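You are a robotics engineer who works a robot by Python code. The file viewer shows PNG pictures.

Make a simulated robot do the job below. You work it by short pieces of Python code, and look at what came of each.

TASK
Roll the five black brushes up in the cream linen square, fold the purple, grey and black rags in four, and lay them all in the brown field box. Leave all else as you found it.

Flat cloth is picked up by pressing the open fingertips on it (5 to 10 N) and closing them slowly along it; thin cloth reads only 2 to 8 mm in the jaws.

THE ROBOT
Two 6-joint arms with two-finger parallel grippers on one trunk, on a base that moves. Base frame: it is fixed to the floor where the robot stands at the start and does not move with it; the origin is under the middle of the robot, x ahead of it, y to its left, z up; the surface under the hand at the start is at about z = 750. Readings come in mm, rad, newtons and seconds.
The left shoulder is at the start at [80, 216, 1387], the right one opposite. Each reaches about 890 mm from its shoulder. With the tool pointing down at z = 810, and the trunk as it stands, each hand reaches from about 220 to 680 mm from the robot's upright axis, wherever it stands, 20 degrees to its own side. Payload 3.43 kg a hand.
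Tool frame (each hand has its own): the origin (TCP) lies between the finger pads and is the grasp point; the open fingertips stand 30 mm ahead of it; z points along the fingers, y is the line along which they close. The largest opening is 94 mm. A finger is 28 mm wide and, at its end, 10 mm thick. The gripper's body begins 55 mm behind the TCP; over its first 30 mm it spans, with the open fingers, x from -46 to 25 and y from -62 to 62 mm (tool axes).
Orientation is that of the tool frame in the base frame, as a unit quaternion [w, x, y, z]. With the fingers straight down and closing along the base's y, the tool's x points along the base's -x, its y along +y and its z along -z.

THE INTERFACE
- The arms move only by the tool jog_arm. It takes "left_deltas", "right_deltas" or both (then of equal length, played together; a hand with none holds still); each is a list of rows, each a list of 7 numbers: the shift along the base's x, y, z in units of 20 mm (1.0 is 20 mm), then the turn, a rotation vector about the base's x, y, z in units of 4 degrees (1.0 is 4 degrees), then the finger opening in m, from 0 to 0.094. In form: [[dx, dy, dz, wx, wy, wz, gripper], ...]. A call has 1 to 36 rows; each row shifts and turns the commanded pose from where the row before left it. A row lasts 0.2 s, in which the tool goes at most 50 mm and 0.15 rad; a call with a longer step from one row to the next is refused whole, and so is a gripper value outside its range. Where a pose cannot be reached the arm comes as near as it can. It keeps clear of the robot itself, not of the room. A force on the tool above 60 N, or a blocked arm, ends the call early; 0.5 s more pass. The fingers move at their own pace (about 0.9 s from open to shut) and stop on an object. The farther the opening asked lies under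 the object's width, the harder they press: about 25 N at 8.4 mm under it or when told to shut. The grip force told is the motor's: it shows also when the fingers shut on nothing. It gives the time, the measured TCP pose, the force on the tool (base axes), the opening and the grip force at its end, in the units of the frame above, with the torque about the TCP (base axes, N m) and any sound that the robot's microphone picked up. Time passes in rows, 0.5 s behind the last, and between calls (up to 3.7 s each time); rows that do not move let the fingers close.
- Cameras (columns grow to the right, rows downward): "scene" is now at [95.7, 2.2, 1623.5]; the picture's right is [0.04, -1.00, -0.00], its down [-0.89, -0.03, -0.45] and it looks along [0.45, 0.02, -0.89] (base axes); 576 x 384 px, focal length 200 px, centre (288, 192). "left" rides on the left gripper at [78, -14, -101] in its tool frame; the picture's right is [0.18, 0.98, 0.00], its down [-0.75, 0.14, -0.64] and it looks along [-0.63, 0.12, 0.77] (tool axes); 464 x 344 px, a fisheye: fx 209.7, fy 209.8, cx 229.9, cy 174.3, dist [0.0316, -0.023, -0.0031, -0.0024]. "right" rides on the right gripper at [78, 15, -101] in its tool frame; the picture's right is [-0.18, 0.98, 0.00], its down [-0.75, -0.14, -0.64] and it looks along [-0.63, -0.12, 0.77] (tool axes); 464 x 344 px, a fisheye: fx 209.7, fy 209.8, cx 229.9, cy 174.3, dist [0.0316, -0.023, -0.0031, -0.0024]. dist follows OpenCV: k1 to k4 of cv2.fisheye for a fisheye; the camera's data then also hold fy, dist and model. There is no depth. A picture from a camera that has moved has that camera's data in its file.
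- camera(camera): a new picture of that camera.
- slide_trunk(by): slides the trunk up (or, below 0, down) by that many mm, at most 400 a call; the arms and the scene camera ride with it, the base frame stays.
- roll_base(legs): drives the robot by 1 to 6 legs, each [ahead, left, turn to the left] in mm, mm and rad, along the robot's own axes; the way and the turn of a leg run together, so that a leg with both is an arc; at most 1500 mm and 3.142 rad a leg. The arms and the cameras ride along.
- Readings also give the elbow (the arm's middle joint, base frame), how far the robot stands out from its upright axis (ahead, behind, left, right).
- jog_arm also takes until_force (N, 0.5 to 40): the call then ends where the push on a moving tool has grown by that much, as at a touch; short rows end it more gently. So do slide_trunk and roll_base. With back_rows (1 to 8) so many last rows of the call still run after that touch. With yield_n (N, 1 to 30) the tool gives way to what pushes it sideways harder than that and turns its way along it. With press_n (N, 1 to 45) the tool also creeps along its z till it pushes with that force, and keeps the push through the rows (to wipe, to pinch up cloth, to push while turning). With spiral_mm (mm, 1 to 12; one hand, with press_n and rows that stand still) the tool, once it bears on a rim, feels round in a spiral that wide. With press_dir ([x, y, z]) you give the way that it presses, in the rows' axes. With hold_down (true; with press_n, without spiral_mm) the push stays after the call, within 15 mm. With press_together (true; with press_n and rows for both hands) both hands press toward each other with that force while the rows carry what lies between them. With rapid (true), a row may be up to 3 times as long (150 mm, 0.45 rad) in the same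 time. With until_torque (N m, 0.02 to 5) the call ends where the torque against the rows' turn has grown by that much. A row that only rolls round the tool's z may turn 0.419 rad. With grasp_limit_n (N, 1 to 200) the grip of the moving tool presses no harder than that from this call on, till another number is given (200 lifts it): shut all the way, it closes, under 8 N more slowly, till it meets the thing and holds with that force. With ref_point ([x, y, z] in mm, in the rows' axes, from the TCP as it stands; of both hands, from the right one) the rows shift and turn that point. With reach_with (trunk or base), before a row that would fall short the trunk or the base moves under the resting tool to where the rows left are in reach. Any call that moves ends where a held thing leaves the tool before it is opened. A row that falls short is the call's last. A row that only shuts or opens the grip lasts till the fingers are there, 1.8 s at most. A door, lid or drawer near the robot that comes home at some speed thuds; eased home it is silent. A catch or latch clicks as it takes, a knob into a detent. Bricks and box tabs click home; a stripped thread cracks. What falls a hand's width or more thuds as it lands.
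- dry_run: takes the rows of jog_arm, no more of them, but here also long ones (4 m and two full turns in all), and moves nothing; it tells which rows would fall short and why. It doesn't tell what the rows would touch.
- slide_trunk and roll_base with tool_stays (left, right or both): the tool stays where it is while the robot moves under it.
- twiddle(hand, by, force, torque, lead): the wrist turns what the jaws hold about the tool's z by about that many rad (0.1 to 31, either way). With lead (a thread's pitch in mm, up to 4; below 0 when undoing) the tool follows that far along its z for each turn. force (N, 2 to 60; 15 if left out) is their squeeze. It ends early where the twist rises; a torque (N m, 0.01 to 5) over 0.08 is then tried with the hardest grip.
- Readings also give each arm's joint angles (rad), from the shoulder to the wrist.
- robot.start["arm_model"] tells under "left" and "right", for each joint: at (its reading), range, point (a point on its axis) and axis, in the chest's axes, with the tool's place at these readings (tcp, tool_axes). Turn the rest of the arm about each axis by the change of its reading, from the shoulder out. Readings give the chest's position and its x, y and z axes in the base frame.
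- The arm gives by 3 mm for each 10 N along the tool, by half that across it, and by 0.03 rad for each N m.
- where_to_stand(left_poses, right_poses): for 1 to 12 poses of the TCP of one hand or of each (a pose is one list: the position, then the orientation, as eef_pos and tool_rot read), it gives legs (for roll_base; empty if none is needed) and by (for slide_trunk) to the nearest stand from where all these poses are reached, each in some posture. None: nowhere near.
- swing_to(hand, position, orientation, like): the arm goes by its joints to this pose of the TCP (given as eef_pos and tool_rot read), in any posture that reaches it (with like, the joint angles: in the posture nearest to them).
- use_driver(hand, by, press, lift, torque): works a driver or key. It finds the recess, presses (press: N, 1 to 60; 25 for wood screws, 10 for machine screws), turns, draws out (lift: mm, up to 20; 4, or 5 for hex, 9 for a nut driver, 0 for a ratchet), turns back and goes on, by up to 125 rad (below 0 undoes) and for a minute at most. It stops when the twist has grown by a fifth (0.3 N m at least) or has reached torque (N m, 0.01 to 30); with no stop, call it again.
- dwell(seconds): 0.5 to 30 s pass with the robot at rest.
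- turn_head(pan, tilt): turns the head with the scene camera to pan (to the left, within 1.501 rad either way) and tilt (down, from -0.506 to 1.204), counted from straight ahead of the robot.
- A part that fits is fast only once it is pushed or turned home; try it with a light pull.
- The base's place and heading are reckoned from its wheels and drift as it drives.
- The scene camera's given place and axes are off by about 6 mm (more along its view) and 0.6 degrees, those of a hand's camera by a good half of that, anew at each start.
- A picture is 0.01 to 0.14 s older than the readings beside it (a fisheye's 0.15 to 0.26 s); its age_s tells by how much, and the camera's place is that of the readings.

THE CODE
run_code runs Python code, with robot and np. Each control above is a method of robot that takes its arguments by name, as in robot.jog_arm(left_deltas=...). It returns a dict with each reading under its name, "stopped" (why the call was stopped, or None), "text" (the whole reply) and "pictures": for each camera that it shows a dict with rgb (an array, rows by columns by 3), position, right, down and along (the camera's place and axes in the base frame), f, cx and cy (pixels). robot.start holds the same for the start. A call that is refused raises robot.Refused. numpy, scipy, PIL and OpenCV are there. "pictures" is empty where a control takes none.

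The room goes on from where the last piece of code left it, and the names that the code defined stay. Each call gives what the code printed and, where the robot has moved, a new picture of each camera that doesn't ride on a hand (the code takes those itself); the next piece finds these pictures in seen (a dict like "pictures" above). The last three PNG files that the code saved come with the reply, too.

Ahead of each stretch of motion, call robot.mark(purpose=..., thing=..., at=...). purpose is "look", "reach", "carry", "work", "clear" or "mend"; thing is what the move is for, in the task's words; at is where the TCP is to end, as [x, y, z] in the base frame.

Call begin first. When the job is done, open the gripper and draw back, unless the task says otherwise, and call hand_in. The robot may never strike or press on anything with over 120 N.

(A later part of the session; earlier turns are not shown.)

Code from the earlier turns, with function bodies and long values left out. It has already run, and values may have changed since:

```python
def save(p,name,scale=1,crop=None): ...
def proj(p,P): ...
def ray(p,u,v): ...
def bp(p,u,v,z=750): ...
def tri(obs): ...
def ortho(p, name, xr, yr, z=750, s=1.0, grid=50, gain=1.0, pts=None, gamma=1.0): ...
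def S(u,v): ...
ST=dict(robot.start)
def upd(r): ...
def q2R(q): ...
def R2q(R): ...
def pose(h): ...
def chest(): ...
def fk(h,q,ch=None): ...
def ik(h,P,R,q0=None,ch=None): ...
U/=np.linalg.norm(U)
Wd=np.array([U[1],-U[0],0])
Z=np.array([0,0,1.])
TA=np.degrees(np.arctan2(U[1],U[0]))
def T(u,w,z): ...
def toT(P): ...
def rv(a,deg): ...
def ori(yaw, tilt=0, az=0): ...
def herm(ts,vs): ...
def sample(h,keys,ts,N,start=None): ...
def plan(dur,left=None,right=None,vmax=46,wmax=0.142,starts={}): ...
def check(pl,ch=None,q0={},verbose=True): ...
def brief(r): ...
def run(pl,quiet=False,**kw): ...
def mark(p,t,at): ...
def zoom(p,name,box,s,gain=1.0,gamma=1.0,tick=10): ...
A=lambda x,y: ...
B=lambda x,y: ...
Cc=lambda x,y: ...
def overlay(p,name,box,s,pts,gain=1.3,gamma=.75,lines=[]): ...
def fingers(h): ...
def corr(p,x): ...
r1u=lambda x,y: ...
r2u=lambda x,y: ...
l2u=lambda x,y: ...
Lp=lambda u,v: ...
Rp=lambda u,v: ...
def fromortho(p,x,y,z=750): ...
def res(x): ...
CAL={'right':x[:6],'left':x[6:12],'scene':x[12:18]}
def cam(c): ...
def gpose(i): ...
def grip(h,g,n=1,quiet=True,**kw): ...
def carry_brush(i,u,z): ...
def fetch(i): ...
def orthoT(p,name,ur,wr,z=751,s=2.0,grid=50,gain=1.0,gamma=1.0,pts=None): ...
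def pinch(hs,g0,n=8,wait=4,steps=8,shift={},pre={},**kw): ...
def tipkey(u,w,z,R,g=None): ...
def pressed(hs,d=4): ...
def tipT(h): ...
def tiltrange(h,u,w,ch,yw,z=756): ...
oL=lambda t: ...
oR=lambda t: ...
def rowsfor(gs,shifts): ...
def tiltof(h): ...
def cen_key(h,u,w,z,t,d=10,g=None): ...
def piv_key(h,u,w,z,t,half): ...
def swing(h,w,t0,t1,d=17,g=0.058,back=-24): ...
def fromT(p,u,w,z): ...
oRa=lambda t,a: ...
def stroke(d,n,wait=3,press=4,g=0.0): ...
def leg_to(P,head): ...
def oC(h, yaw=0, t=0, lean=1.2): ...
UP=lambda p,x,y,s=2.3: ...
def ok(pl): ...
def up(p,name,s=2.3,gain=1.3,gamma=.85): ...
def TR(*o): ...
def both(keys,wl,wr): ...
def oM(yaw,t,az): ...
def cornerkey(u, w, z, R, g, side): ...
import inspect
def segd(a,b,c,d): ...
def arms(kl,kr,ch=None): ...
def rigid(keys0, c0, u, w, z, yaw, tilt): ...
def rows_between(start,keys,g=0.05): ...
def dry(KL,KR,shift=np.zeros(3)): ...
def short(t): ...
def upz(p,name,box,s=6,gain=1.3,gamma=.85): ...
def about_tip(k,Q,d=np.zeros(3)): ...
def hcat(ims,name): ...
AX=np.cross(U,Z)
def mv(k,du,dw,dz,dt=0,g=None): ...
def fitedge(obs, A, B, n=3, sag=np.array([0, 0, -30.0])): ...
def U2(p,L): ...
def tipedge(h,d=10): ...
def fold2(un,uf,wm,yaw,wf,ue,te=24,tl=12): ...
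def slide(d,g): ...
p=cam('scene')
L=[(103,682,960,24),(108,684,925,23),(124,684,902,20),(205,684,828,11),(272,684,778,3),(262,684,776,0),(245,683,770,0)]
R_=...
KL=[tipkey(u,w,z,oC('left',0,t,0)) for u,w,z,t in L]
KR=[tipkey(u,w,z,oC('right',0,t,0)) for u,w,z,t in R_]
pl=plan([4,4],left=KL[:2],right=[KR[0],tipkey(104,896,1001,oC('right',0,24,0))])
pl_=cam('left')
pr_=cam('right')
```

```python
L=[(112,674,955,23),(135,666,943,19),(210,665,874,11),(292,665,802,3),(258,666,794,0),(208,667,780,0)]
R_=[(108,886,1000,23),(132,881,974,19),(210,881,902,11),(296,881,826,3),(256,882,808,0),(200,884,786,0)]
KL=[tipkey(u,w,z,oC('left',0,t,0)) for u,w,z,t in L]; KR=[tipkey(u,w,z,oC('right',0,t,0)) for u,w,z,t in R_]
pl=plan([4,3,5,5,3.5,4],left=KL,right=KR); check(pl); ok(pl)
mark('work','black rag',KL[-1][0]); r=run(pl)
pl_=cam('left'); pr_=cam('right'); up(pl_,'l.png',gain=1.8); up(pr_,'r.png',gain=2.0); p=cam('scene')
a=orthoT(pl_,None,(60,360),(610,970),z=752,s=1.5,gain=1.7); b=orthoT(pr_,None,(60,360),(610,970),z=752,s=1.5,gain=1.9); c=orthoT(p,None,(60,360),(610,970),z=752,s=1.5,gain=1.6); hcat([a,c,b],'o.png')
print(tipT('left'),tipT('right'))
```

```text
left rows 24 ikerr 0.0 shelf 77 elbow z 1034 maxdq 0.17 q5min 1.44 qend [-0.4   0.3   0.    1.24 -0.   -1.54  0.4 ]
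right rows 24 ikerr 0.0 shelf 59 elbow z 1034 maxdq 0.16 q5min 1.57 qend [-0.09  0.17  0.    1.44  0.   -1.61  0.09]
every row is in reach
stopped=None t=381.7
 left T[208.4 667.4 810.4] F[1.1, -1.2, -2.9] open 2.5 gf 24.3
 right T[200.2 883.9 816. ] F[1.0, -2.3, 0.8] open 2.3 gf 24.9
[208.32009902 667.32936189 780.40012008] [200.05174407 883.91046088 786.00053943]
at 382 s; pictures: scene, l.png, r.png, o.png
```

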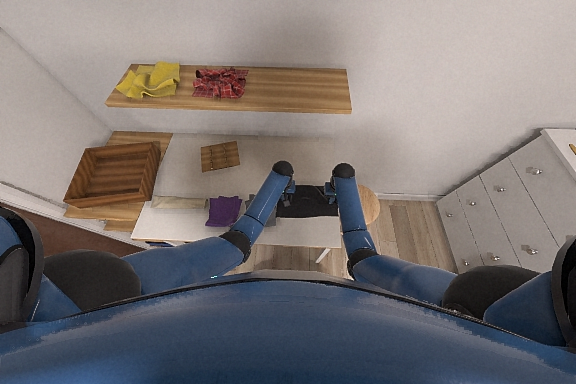

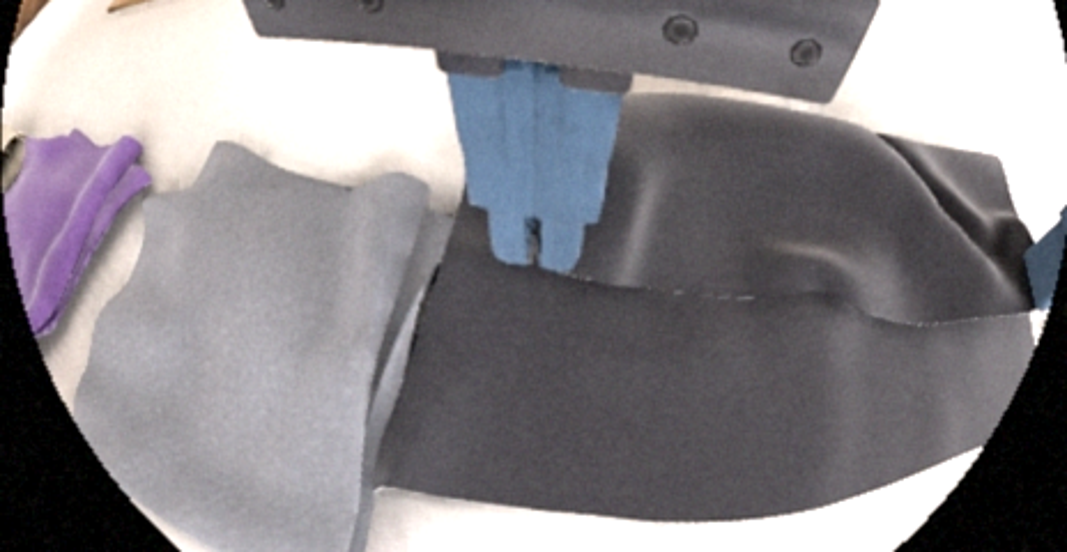

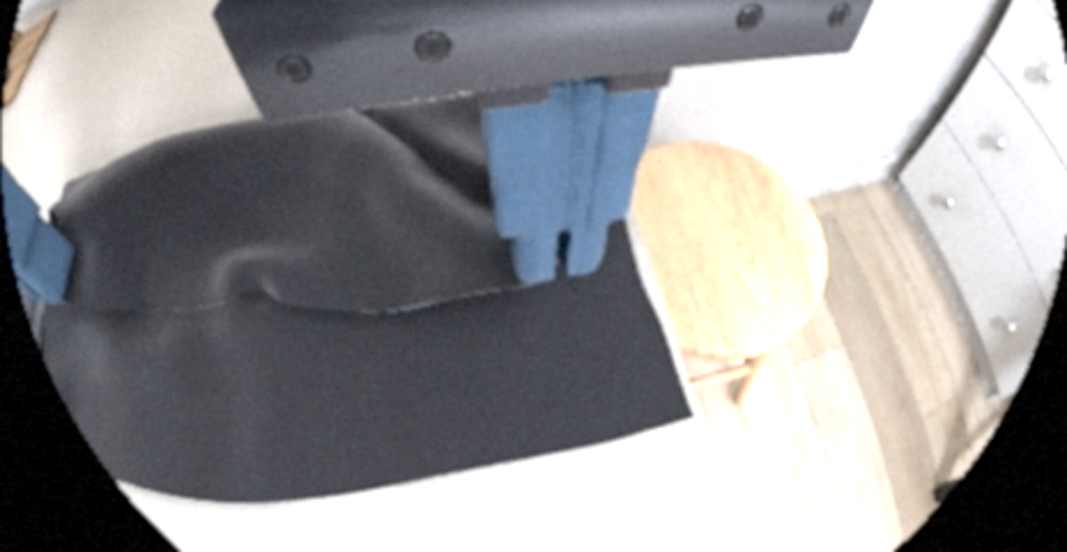

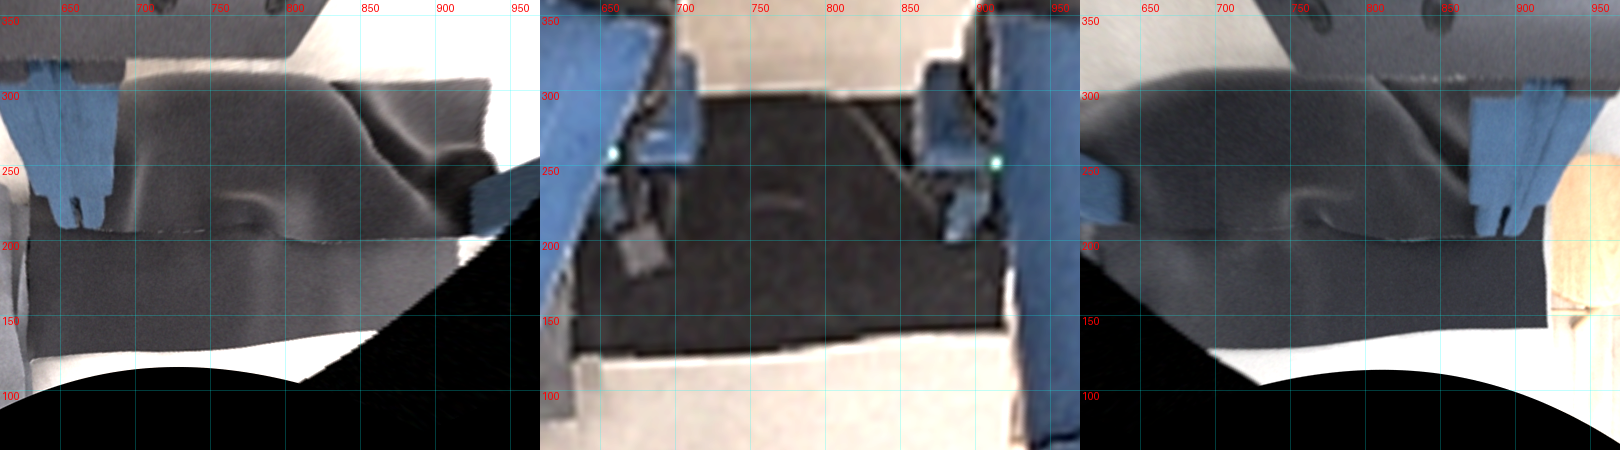

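```python
KL=[tipkey(165,665,776,oC('left',0,0,0)),tipkey(129,663,765,oC('left',0,0,0))]
KR=[tipkey(172,884,778,oC('right',0,0,0)),tipkey(148,884,765,oC('right',0,0,0))]
pl=plan([4,4],left=KL,right=KR); ok(pl)
mark('work','black rag',KL[-1][0]); r=run(pl)
pl_=cam('left'); pr_=cam('right'); up(pl_,'l.png',gain=1.8); up(pr_,'r.png',gain=2.0); p=cam('scene')
a=orthoT(pl_,None,(60,360),(610,970),z=752,s=1.5,gain=1.7); b=orthoT(pr_,None,(60,360),(610,970),z=752,s=1.5,gain=1.9); c=orthoT(p,None,(60,360),(610,970),z=752,s=1.5,gain=1.6); hcat([a,c,b],'o.png')
```

```text
every row is in reach
stopped=None t=383.8
 left T[129.  662.7 794.5] F[2.2, -0.1, -1.7] open 2.5 gf 25.2
 right T[147.5 884.3 795. ] F[1.1, -0.2, 0.3] open 2.3 gf 24.8
at 384 s; pictures: scene, l.png, r.png, o.png
```

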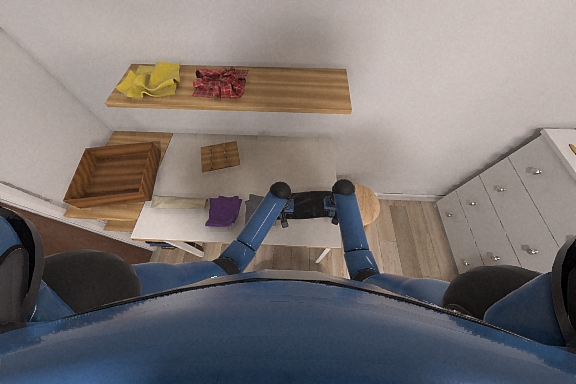

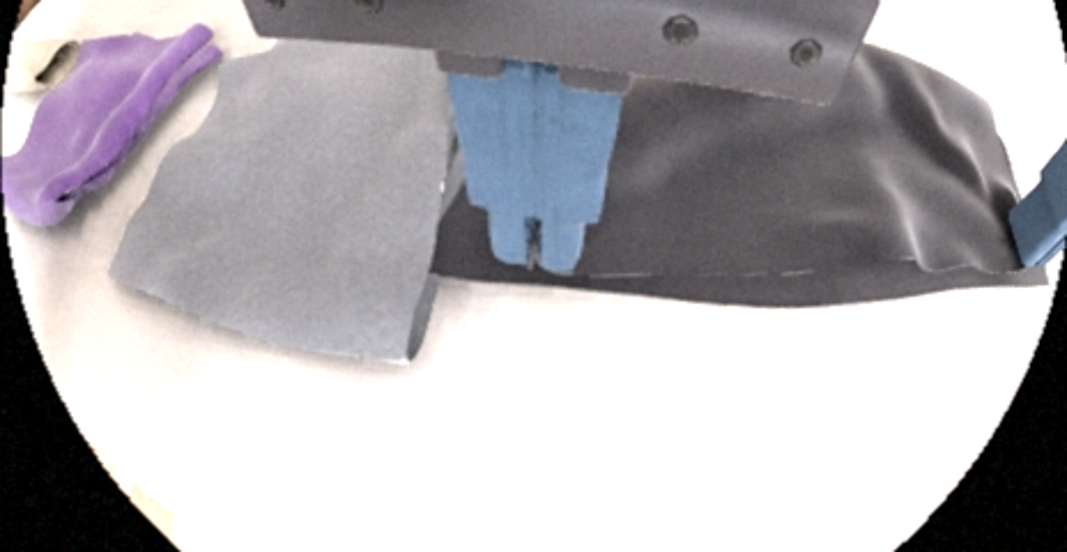

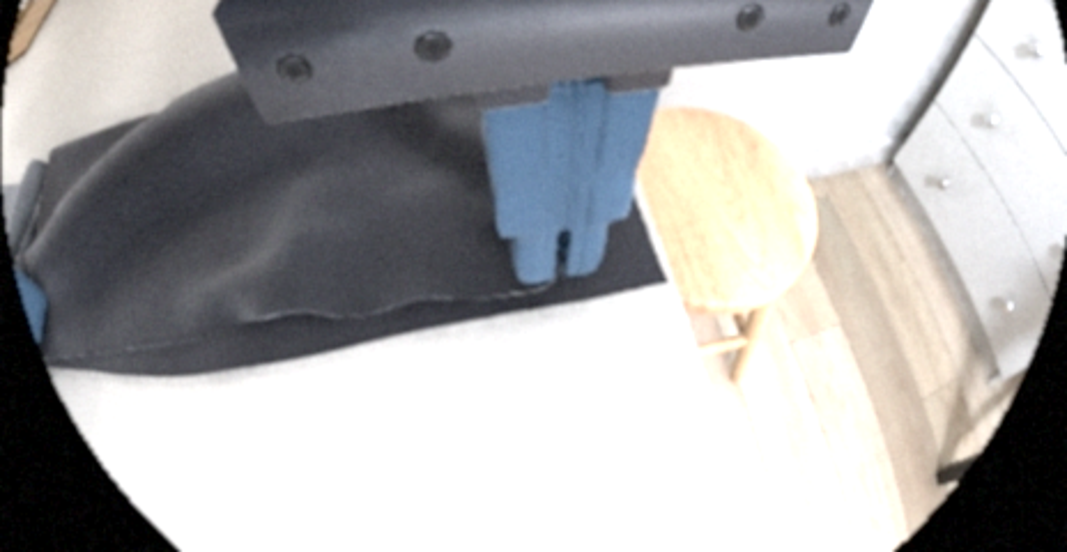

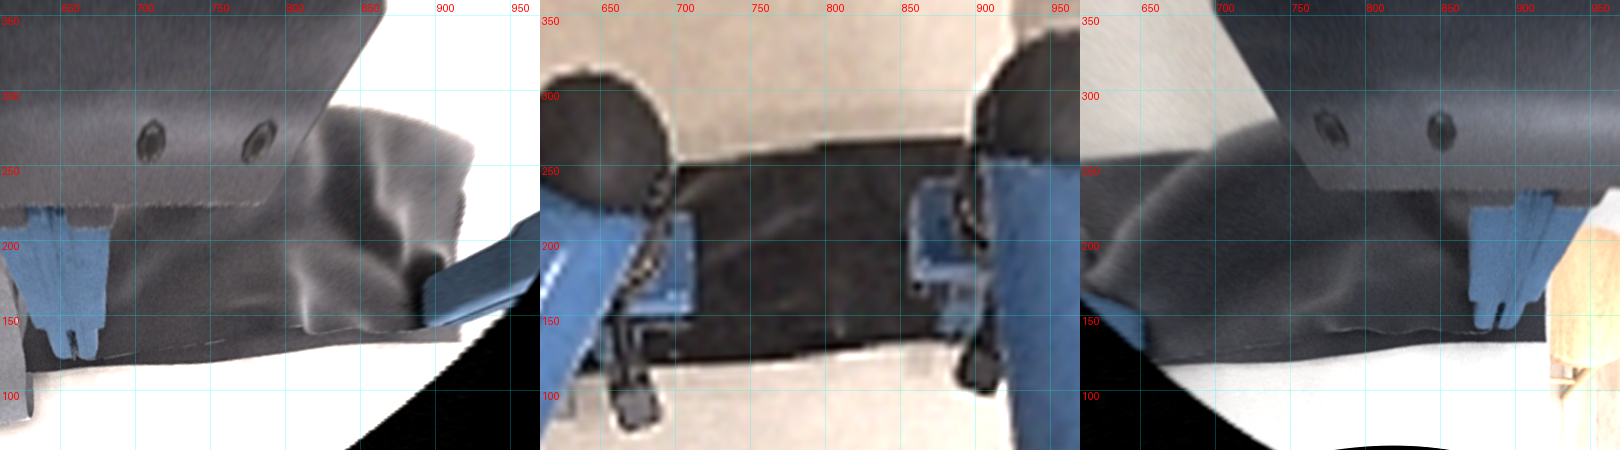

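```python
KL=[tipkey(116,661,760,oC('left',0,0,0),0.0),tipkey(116,658,760,oC('left',0,0,0),0.016),tipkey(115,654,762,oC('left',0,0,0),0.016),tipkey(113,648,780,oC('left',0,0,0),0.016),tipkey(125,640,810,oC('left',0,2,0),0.016),tipkey(170,645,850,oC('left',-20,0,0),0.05)]
KR=[tipkey(136,886,760,oC('right',0,0,0),0.0),tipkey(136,893,760,oC('right',0,0,0),0.026),tipkey(135,906,759,oC('right',0,0,0),0.026),tipkey(134,930,761,oC('right',0,0,0),0.026),tipkey(130,940,795,oC('right',0,0,0),0.026),tipkey(112,900,850,oC('right',0,10,0),0.05)]
pl=plan([3,3,3,3,3,4],left=KL,right=KR); ok(pl)
mark('clear','black rag',KL[-1][0]); r=run(pl)
pl_=cam('left'); pr_=cam('right'); up(pl_,'l.png',gain=1.8); up(pr_,'r.png',gain=2.0); p=cam('scene')
a=orthoT(pl_,None,(60,360),(590,950),z=754,s=1.5,gain=1.7); b=orthoT(pr_,None,(60,360),(590,950),z=754,s=1.5,gain=1.9); c=orthoT(p,None,(60,360),(590,950),z=754,s=1.5,gain=1.8); hcat([a,c,b],'o.png')
```

```text
every row is in reach
stopped=None t=388.0
 left T[169.9 644.6 880.2] F[-1.4, 0.5, -3.7] open 49.7 gf 0.1
 right T[107.5 899.6 879.5] F[1.5, -2.2, 0.5] open 50.1 gf 0.1
at 388 s; pictures: scene, l.png, r.png, o.png
```

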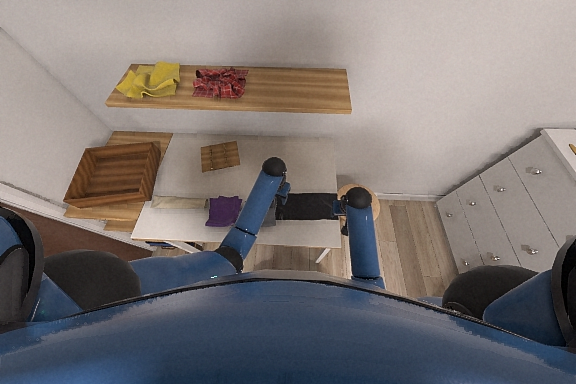

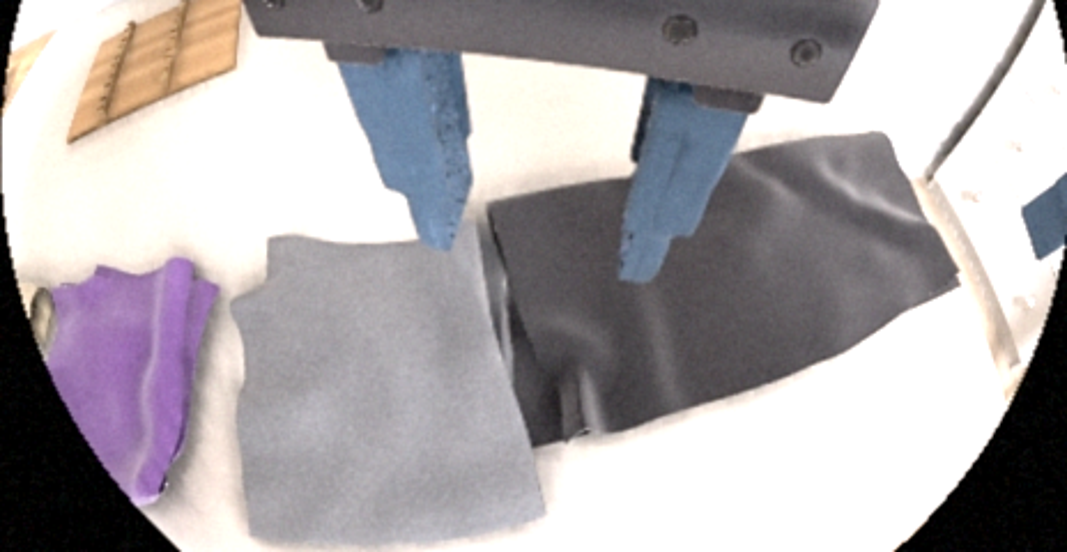

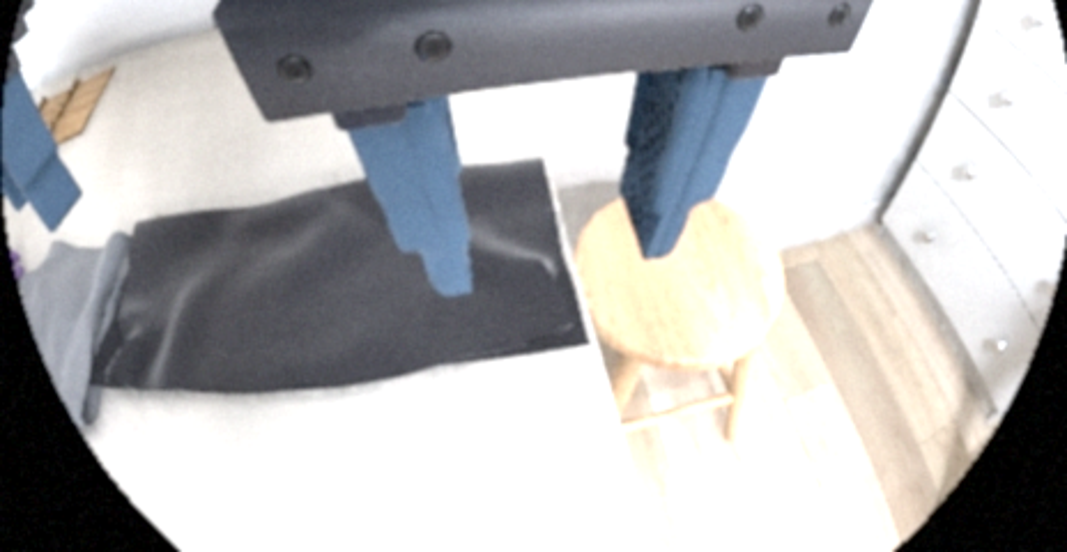

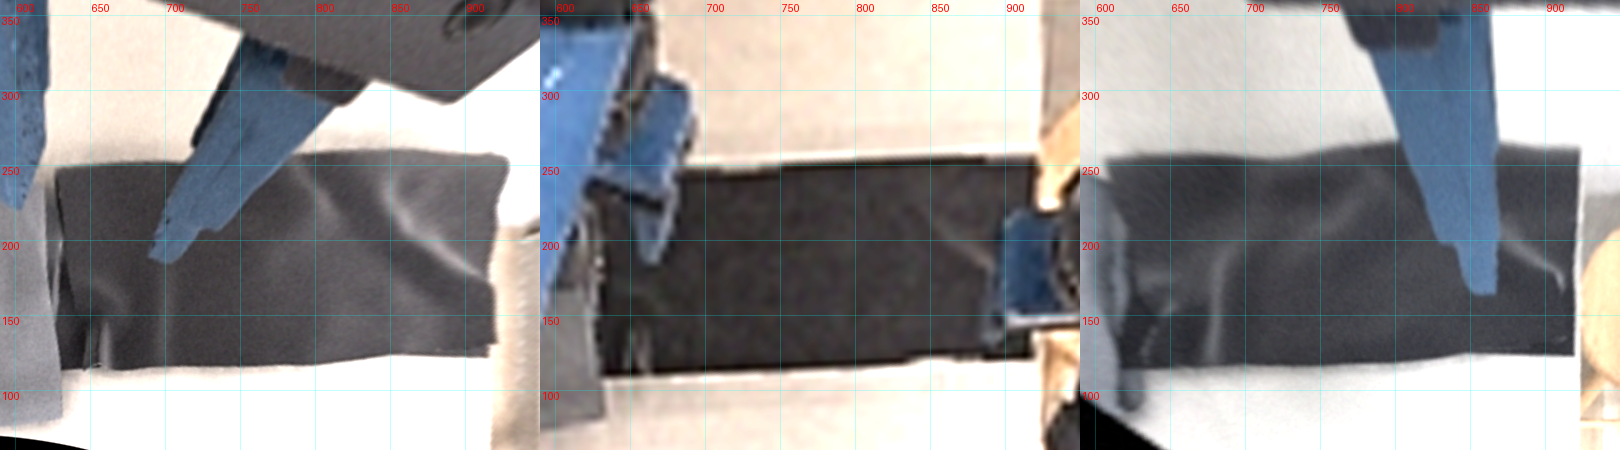

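```python
p0=dict(robot.start['pictures']['scene']); p0['cam']='scene'; p0c=corr(p0,CAL['scene'])
zoom(p0c,'s.png',(0,60,400,330),3,gain=1.2,tick=20)
KR=[cornerkey(104,830,812,oM(2,13,2),.07,1),cornerkey(118,782,785,oM(2,15,2),.07,1),cornerkey(127,774,747,oM(2,13,2),.07,1)]
KL=[tipkey(225,665,825,oM(-100,2,0),.07), tipkey(248,742,797,oM(-168,0,4),.07),tipkey(243,771,747,oM(-178,0,4),.07)]
for dz in (0,-15,-30): print(dz,short(dry(KL,KR,dz*Z)))
```

```text
0 every row is in reach
-15 every row is in reach
-30 every row is in reach
at 388 s; pictures: scene, s.png
```

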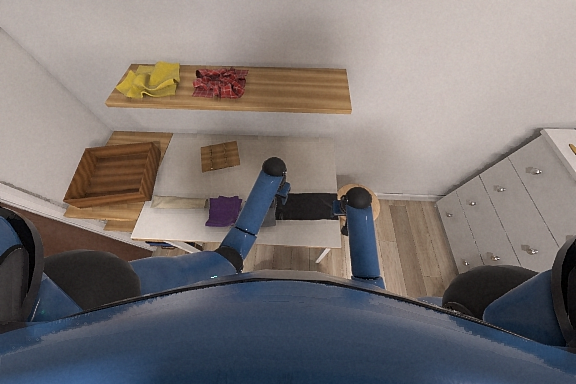

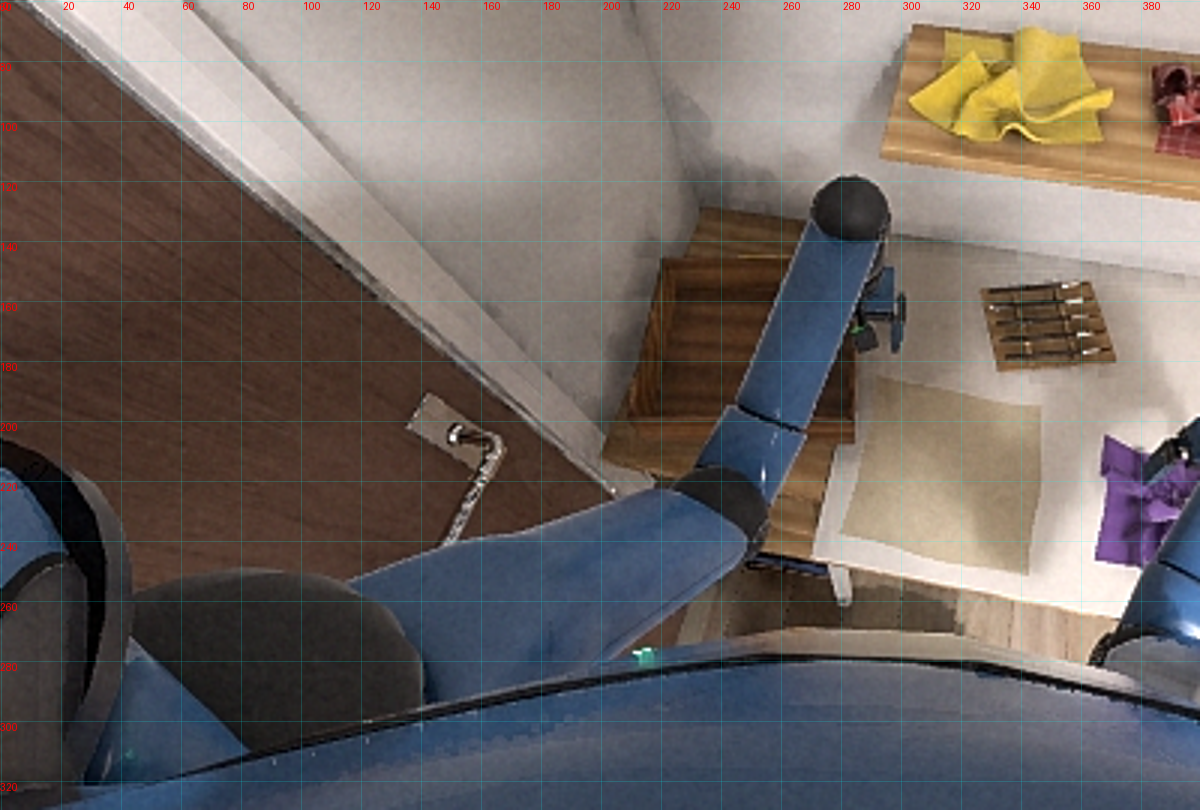

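```python
KR=[cornerkey(104,835,818,oM(2,13,2),.07,1),cornerkey(118,783,785,oM(2,15,2),.07,1),cornerkey(127,774,759,oM(2,13,2),.07,1)]
KL=[tipkey(225,668,832,oM(-100,2,0),.07), tipkey(248,742,797,oM(-168,0,4),.07),tipkey(243,771,764,oM(-178,0,4),.07)]
pl=plan([10,9,5],left=KL,right=KR); check(pl); ok(pl)
mark('reach','black rag',KR[-1][0]); r=run(pl)
pl_=cam('left'); pr_=cam('right'); up(pl_,'l.png',gain=1.7); up(pr_,'r.png',gain=2.0); orthoT(pr_,'o.png',(80,280),(600,940),z=754,s=3,gain=2.2)
print(tipT('left'),tipT('right'))
```

```text
left rows 32 ikerr 0.0 shelf 102 elbow z 1046 maxdq 0.14 q5min 1.28 qend [-0.55  0.63  0.    0.65 -0.   -1.28 -2.55]
right rows 32 ikerr 0.0 shelf 254 elbow z 1034 maxdq 0.03 q5min 1.34 qend [-0.45 -0.06  0.    1.61 -0.09 -1.34  0.42]
every row is in reach
stopped=None t=394.9
 left T[243.3 771.5 794.2] F[1.0, 0.5, -0.9] open 69.7 gf 0.0
 right T[133.9 774.3 790.8] F[2.3, -0.8, 1.5] open 70.2 gf 0.1
[243.36791542 771.43524701 764.20011989] [140.70927042 774.01918779 761.58191062]
at 395 s; pictures: scene, l.png, r.png, o.png
```

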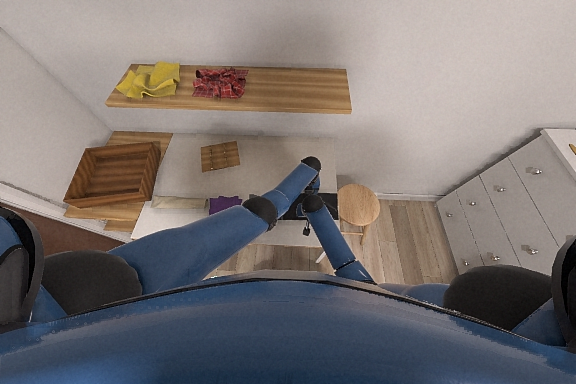

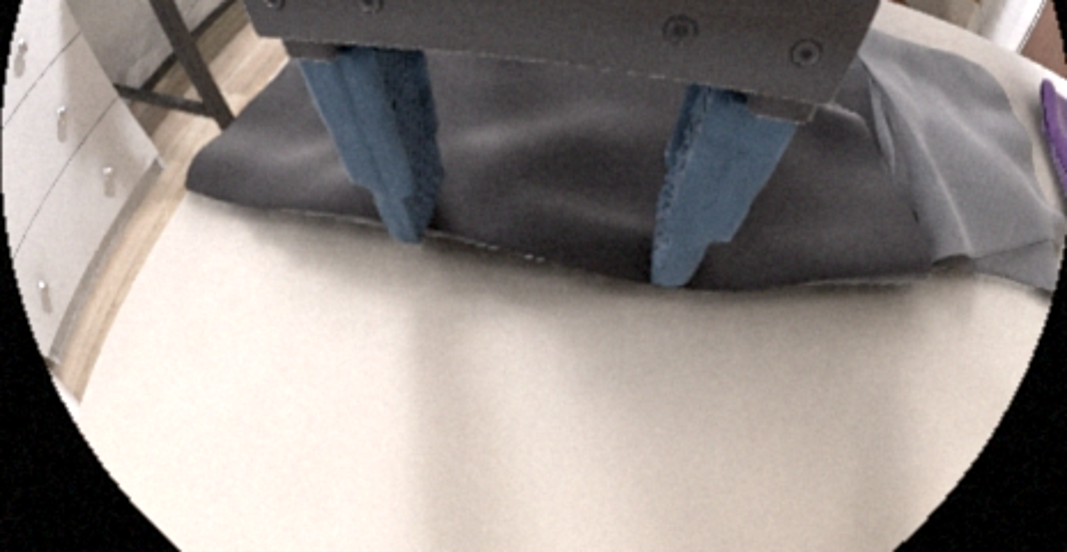

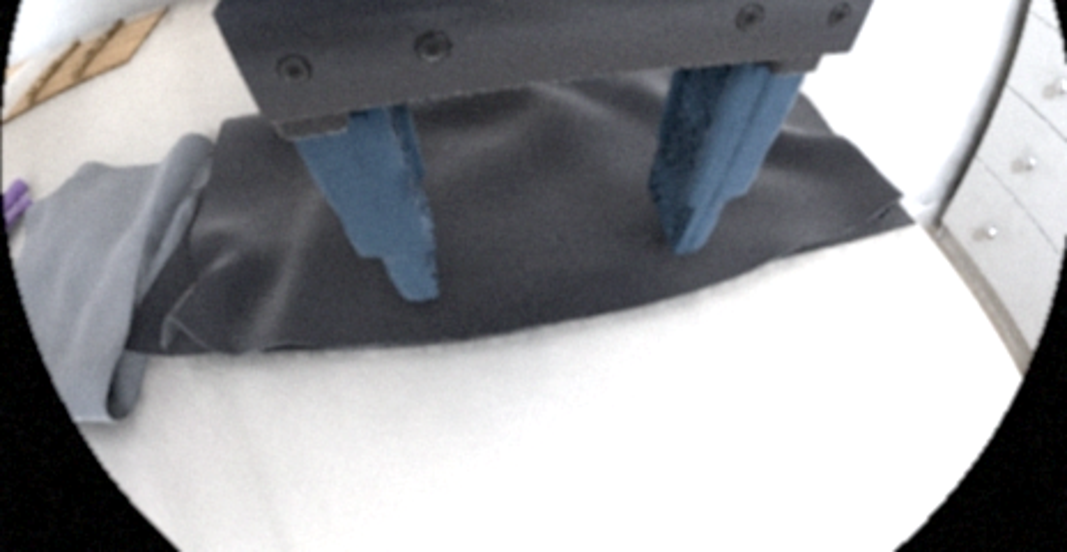

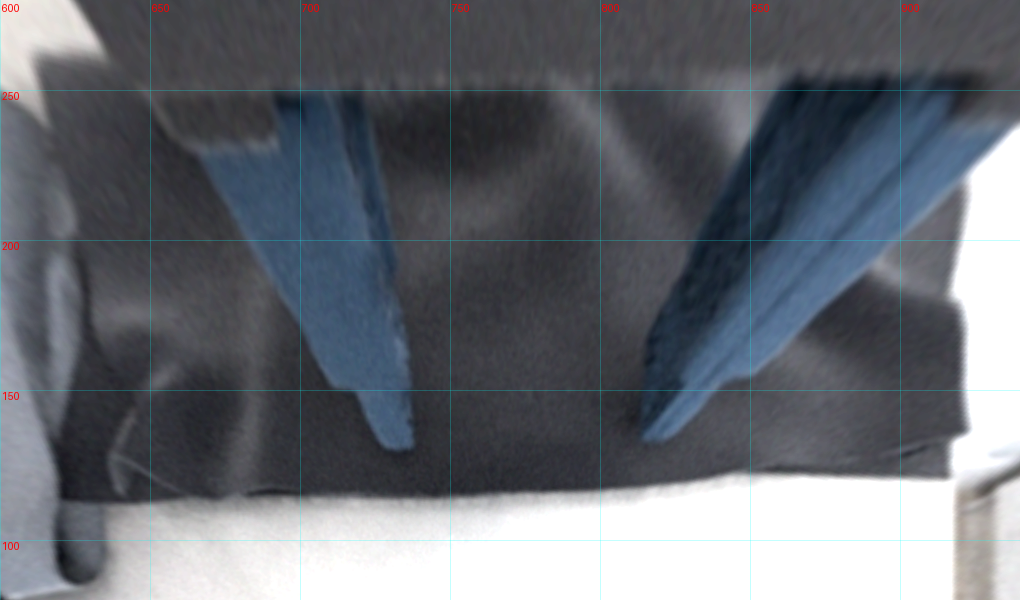

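```python
mark('work','black rag',pose('right')[0]-8*Z)
r=pinch(['left','right'],0.07,n=8,wait=5,steps=10,pre={'left':-7*Z-1*U,'right':-4*Z}); 
pl_=cam('left'); pr_=cam('right'); up(pl_,'l.png',gain=1.7); up(pr_,'r.png',gain=2.0); upz(pr_,'o.png',(180,60,310,150),7,gain=2.6,gamma=.8)
print(tipT('left'),tipT('right'))
```

```text
stopped=None t=404.8
 left T[243.  772.1 781.8] F[0.0, 1.0, 7.9] open 4.1 gf 24.8
 right T[135.1 773.8 784.9] F[1.8, -3.2, 9.8] open 6.9 gf 3.4
[243.11269921 772.1010771  751.80030029] [141.96028037 773.40312638 755.70820928]
at 405 s; pictures: scene, l.png, r.png, o.png
```

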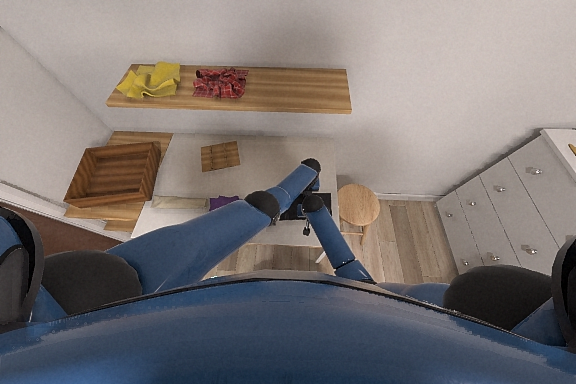

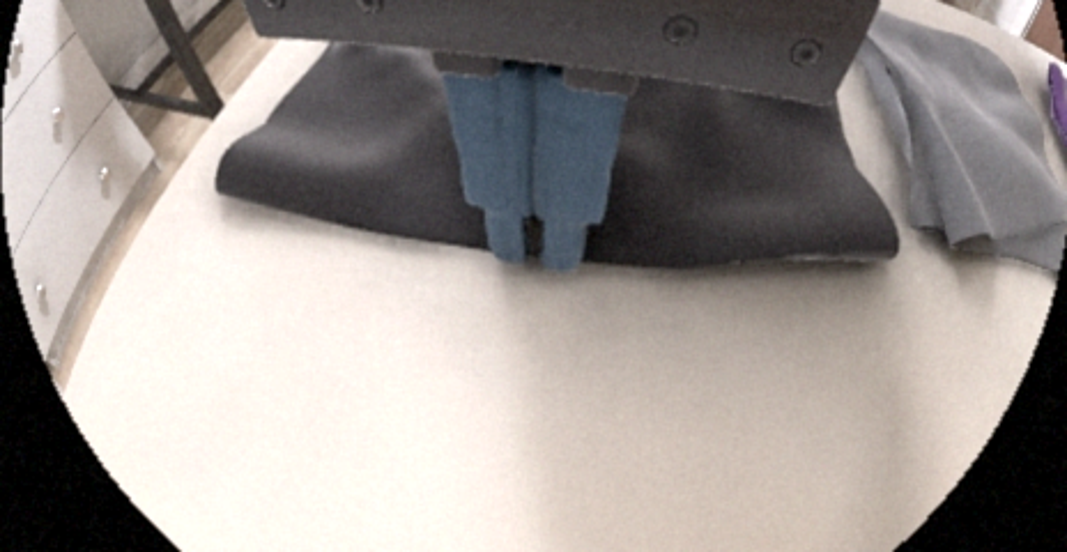

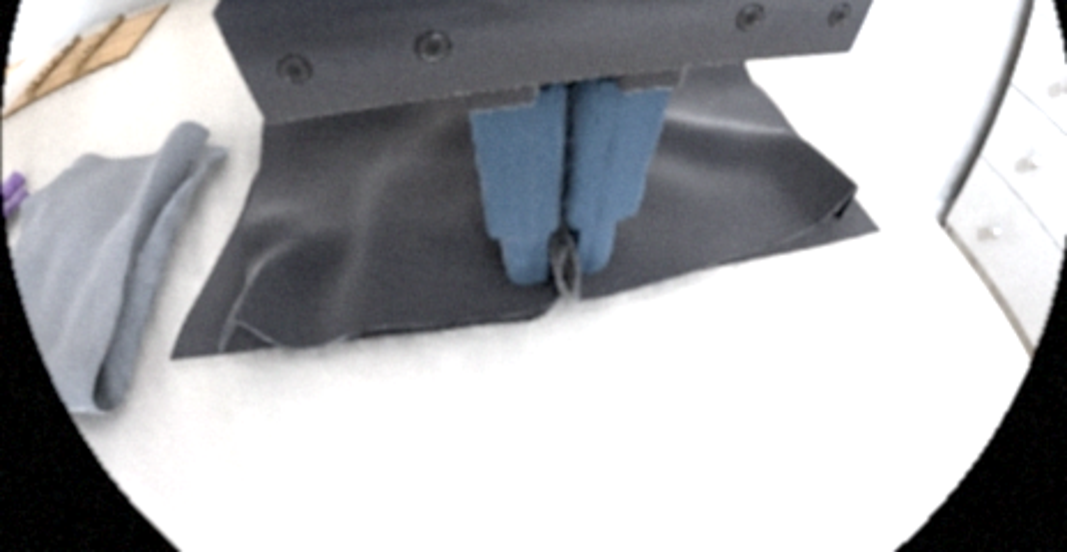

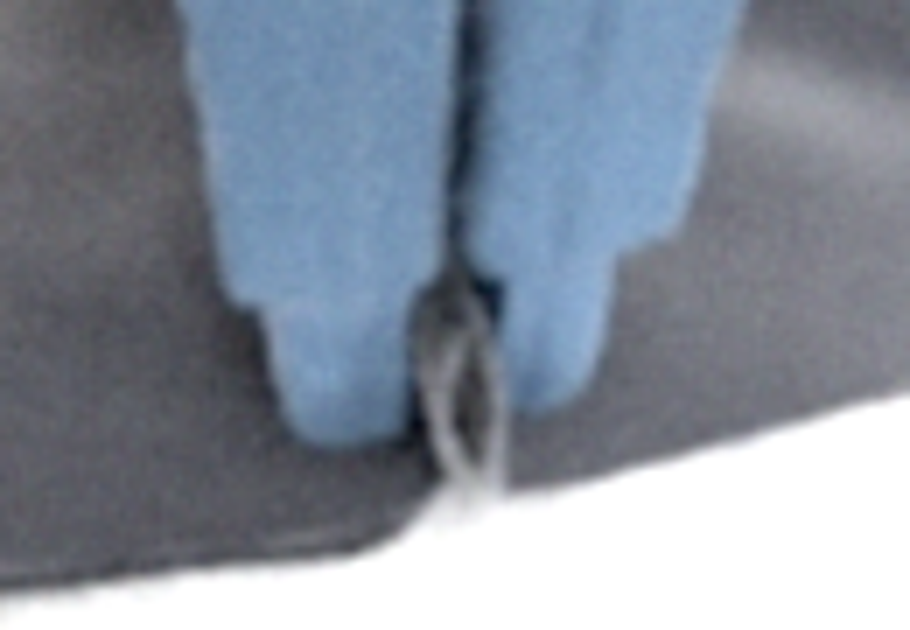

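```python
for n,(x,y),z in (('unit back-left',(233,129),750),('unit front-left',(201,215),750),('door frame foot',(224,277),0),('leg',(282,261),0)):
    P=bp(p0c,x,y,z); print(n,P.round(),toT(P).round())
# wall plane -> plate of the door handle
for w_ in (-330,-360,-390):
    for n,(x,y) in (('rose',(152,204)),('bend',(165,205)),('lever end',(148,241))):
        d=ray(p0c,x,y); o=p0c['position']; s=((T(0,w_,0)-o)@Wd)/(d@Wd); print(w_,n,toT(o+s*d).round(),(o+s*d).round())
p=cam('scene'); zoom(p,'s.png',(0,100,220,280),5,gain=1.2)
ortho(p,'o.png',(380,820),(-40,440),z=828,s=2) if 'ortho' in globals() else None
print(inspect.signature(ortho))
```

```text
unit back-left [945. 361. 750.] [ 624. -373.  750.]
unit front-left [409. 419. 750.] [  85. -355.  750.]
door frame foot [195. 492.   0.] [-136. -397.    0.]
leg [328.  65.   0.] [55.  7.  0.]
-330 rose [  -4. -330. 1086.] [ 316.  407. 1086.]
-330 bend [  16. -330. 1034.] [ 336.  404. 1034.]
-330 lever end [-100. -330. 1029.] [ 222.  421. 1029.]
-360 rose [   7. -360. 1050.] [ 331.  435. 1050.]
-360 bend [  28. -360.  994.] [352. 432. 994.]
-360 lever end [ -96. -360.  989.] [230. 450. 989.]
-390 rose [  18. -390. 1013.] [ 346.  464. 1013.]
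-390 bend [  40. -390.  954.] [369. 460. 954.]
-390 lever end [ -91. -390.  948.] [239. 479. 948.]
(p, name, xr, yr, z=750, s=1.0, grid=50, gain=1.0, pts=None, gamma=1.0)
at 405 s; pictures: s.png, o.png
```

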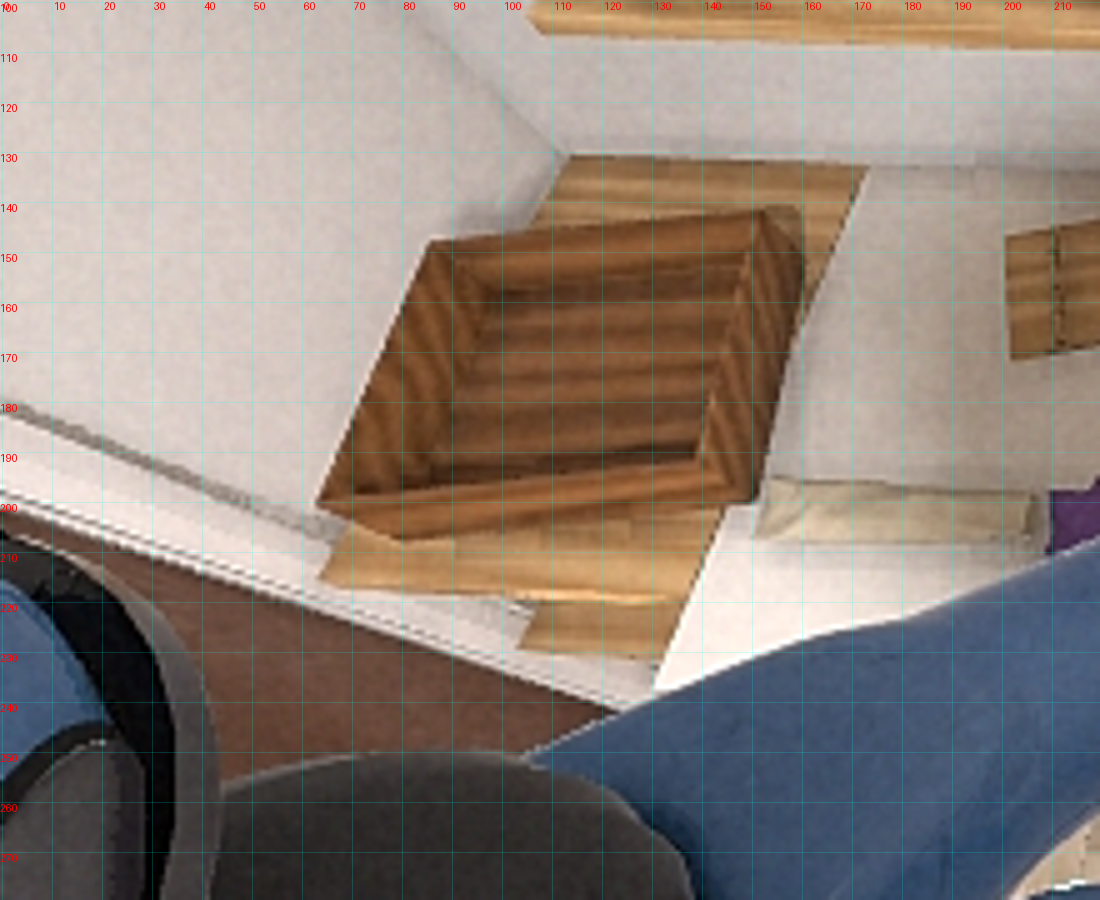

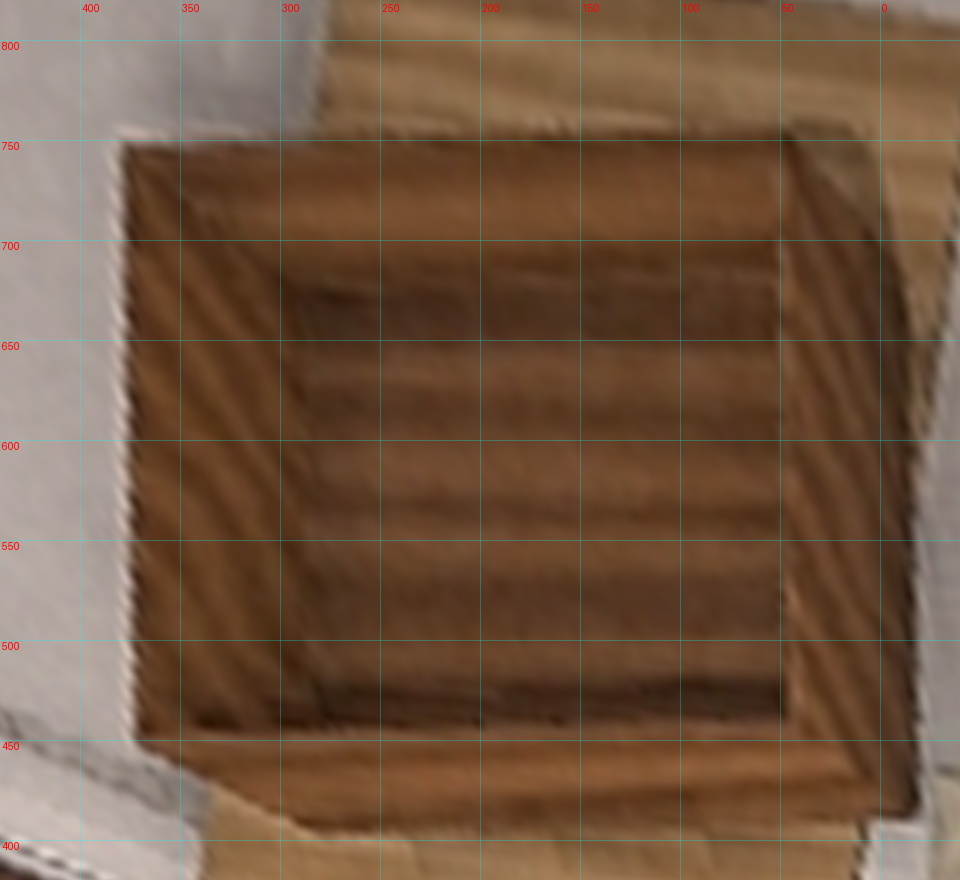

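```python
def emu(K,base,cz):
    # targets as they would be seen from another stand (x,y,heading deg, chest z), mapped onto the present one
    x,y,h=ST['robot x, y, heading']; Q=rv(Z,np.degrees(h)-base[2]); c=np.array([base[0],base[1],cz]); c1=np.array([x,y,chest()[0][2]])
    return [(c1+Q@(k[0]-c),Q@k[1]) for k in K]
def B(x,y,z): return np.array([x,y,z],float)
def rigidB(keys0,c0,P,yaw,tilt,head=0):
    # pair turned by yaw about z, leaned (wrist toward the robot) by tilt about the axis across the heading, pivot at P (base frame)
    a=rv(Z,head)@np.array([1.,0,0]); Q=rv(np.cross(a,Z),tilt)@rv(Z,yaw)
    return {h:(P+Q@(p_-c0),Q@R) for h,(p_,R) in keys0.items()}
k0={h:pose(h) for h in('left','right')}
c0=T(185.5,773,751)
k1={'right':about_tip(k0['right'],rv(AX,3),-1*U),'left':k0['left']}
k2={'right':about_tip(k1['right'],rv(AX,7)),'left':about_tip(k1['left'],rv(AX,7))}   # both lean 7 deg further to the right-hand side
Yb=90-2-TA   # pair's fold edge along base y
pathB=[((600,235,990),22),((690,240,905),28),((672,243,888),28),((630,250,878),24),((592,257,852),20),((560,263,815),15),((538,266,786),12),((522,268,776),12)]
for base,cz in (((8,70,0),1398),((8,70,0),1360),((8,80,5),1398),((8,80,5),1360)):
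    ks=[rigidB(k2,c0,B(*P),Yb-4,t,-4) for P,t in pathB]
    mid=rigid(k1,c0,240,720,930,45,5)
    print(base,cz,short(dry([mid['left']]+emu([k['left'] for k in ks],base,cz),[mid['right']]+emu([k['right'] for k in ks],base,cz))))
for k in ks:
    P,R=k['left']; cam_=P+R@np.array([100,-14,-101]); P2,R2=k['right']
    print('Ltip',(P+30*R[:,2]).round(),'cam w',toT(cam_).round(),'Rtip',(P2+30*R2[:,2]).round(),'Rwrist',toT(P2-205*R2[:,2]).round())
```

```text
(8, 70, 0) 1398 every row is in reach
(8, 70, 0) 1360 every row is in reach
(8, 80, 5) 1398 every row is in reach
(8, 80, 5) 1360 every row is in reach
Ltip [605. 294. 991.] cam w [ 225. -336. 1118.] Rtip [594. 192. 994.] Rwrist [ 227.  -58. 1194.]
Ltip [695. 299. 906.] cam w [ 300. -353. 1025.] Rtip [684. 197. 909.] Rwrist [ 294.  -74. 1100.]
Ltip [677. 302. 889.] cam w [ 282. -353. 1008.] Rtip [666. 200. 892.] Rwrist [ 276.  -74. 1083.]
Ltip [635. 309. 879.] cam w [ 248. -355. 1004.] Rtip [624. 207. 882.] Rwrist [ 247.  -76. 1079.]
Ltip [597. 316. 853.] cam w [ 218. -357.  982.] Rtip [586. 214. 857.] Rwrist [ 223.  -79. 1059.]
Ltip [565. 322. 816.] cam w [ 197. -359.  950.] Rtip [555. 220. 820.] Rwrist [ 209.  -82. 1028.]
Ltip [543. 325. 787.] cam w [ 182. -360.  923.] Rtip [533. 223. 791.] Rwrist [ 198.  -82. 1002.]
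Ltip [527. 327. 777.] cam w [ 166. -359.  913.] Rtip [517. 225. 781.] Rwrist [182. -82. 992.]
at 405 s; pictures: scene
```

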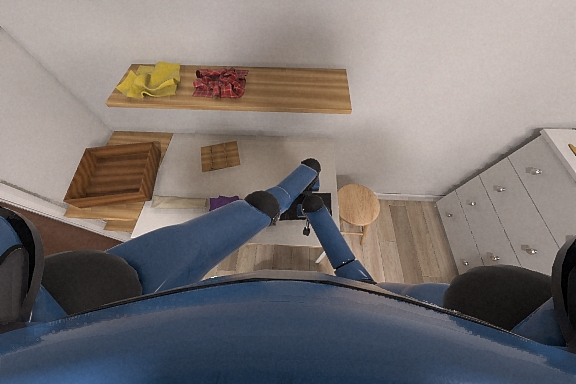

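```python
st=pressed(['left','right'],3)
ks=[rigid(k1,c0,*q) for q in [(185.5,773,760,0,0),(186,773,805,0,0)]]
pl=plan([3,5],left=[k['left']+(0.0,) for k in ks],right=[k['right']+(0.0,) for k in ks],starts=st); ok(pl)
mark('work','black rag',ks[-1]['right'][0]); r=run(pl)
pl_=cam('left'); pr_=cam('right'); up(pl_,'l.png',gain=1.7); up(pr_,'r.png',gain=2.0); upz(pr_,'o.png',(180,70,310,180),7,gain=2.6,gamma=.8)
```

```text
every row is in reach
stopped=None t=406.8
 left T[243.  771.6 835.2] F[0.3, 0.1, -4.8] open 4.1 gf 24.8
 right T[133.  774.1 838.3] F[0.5, -2.9, -1.6] open 3.9 gf 25.3
at 407 s; pictures: scene, l.png, r.png, o.png
```

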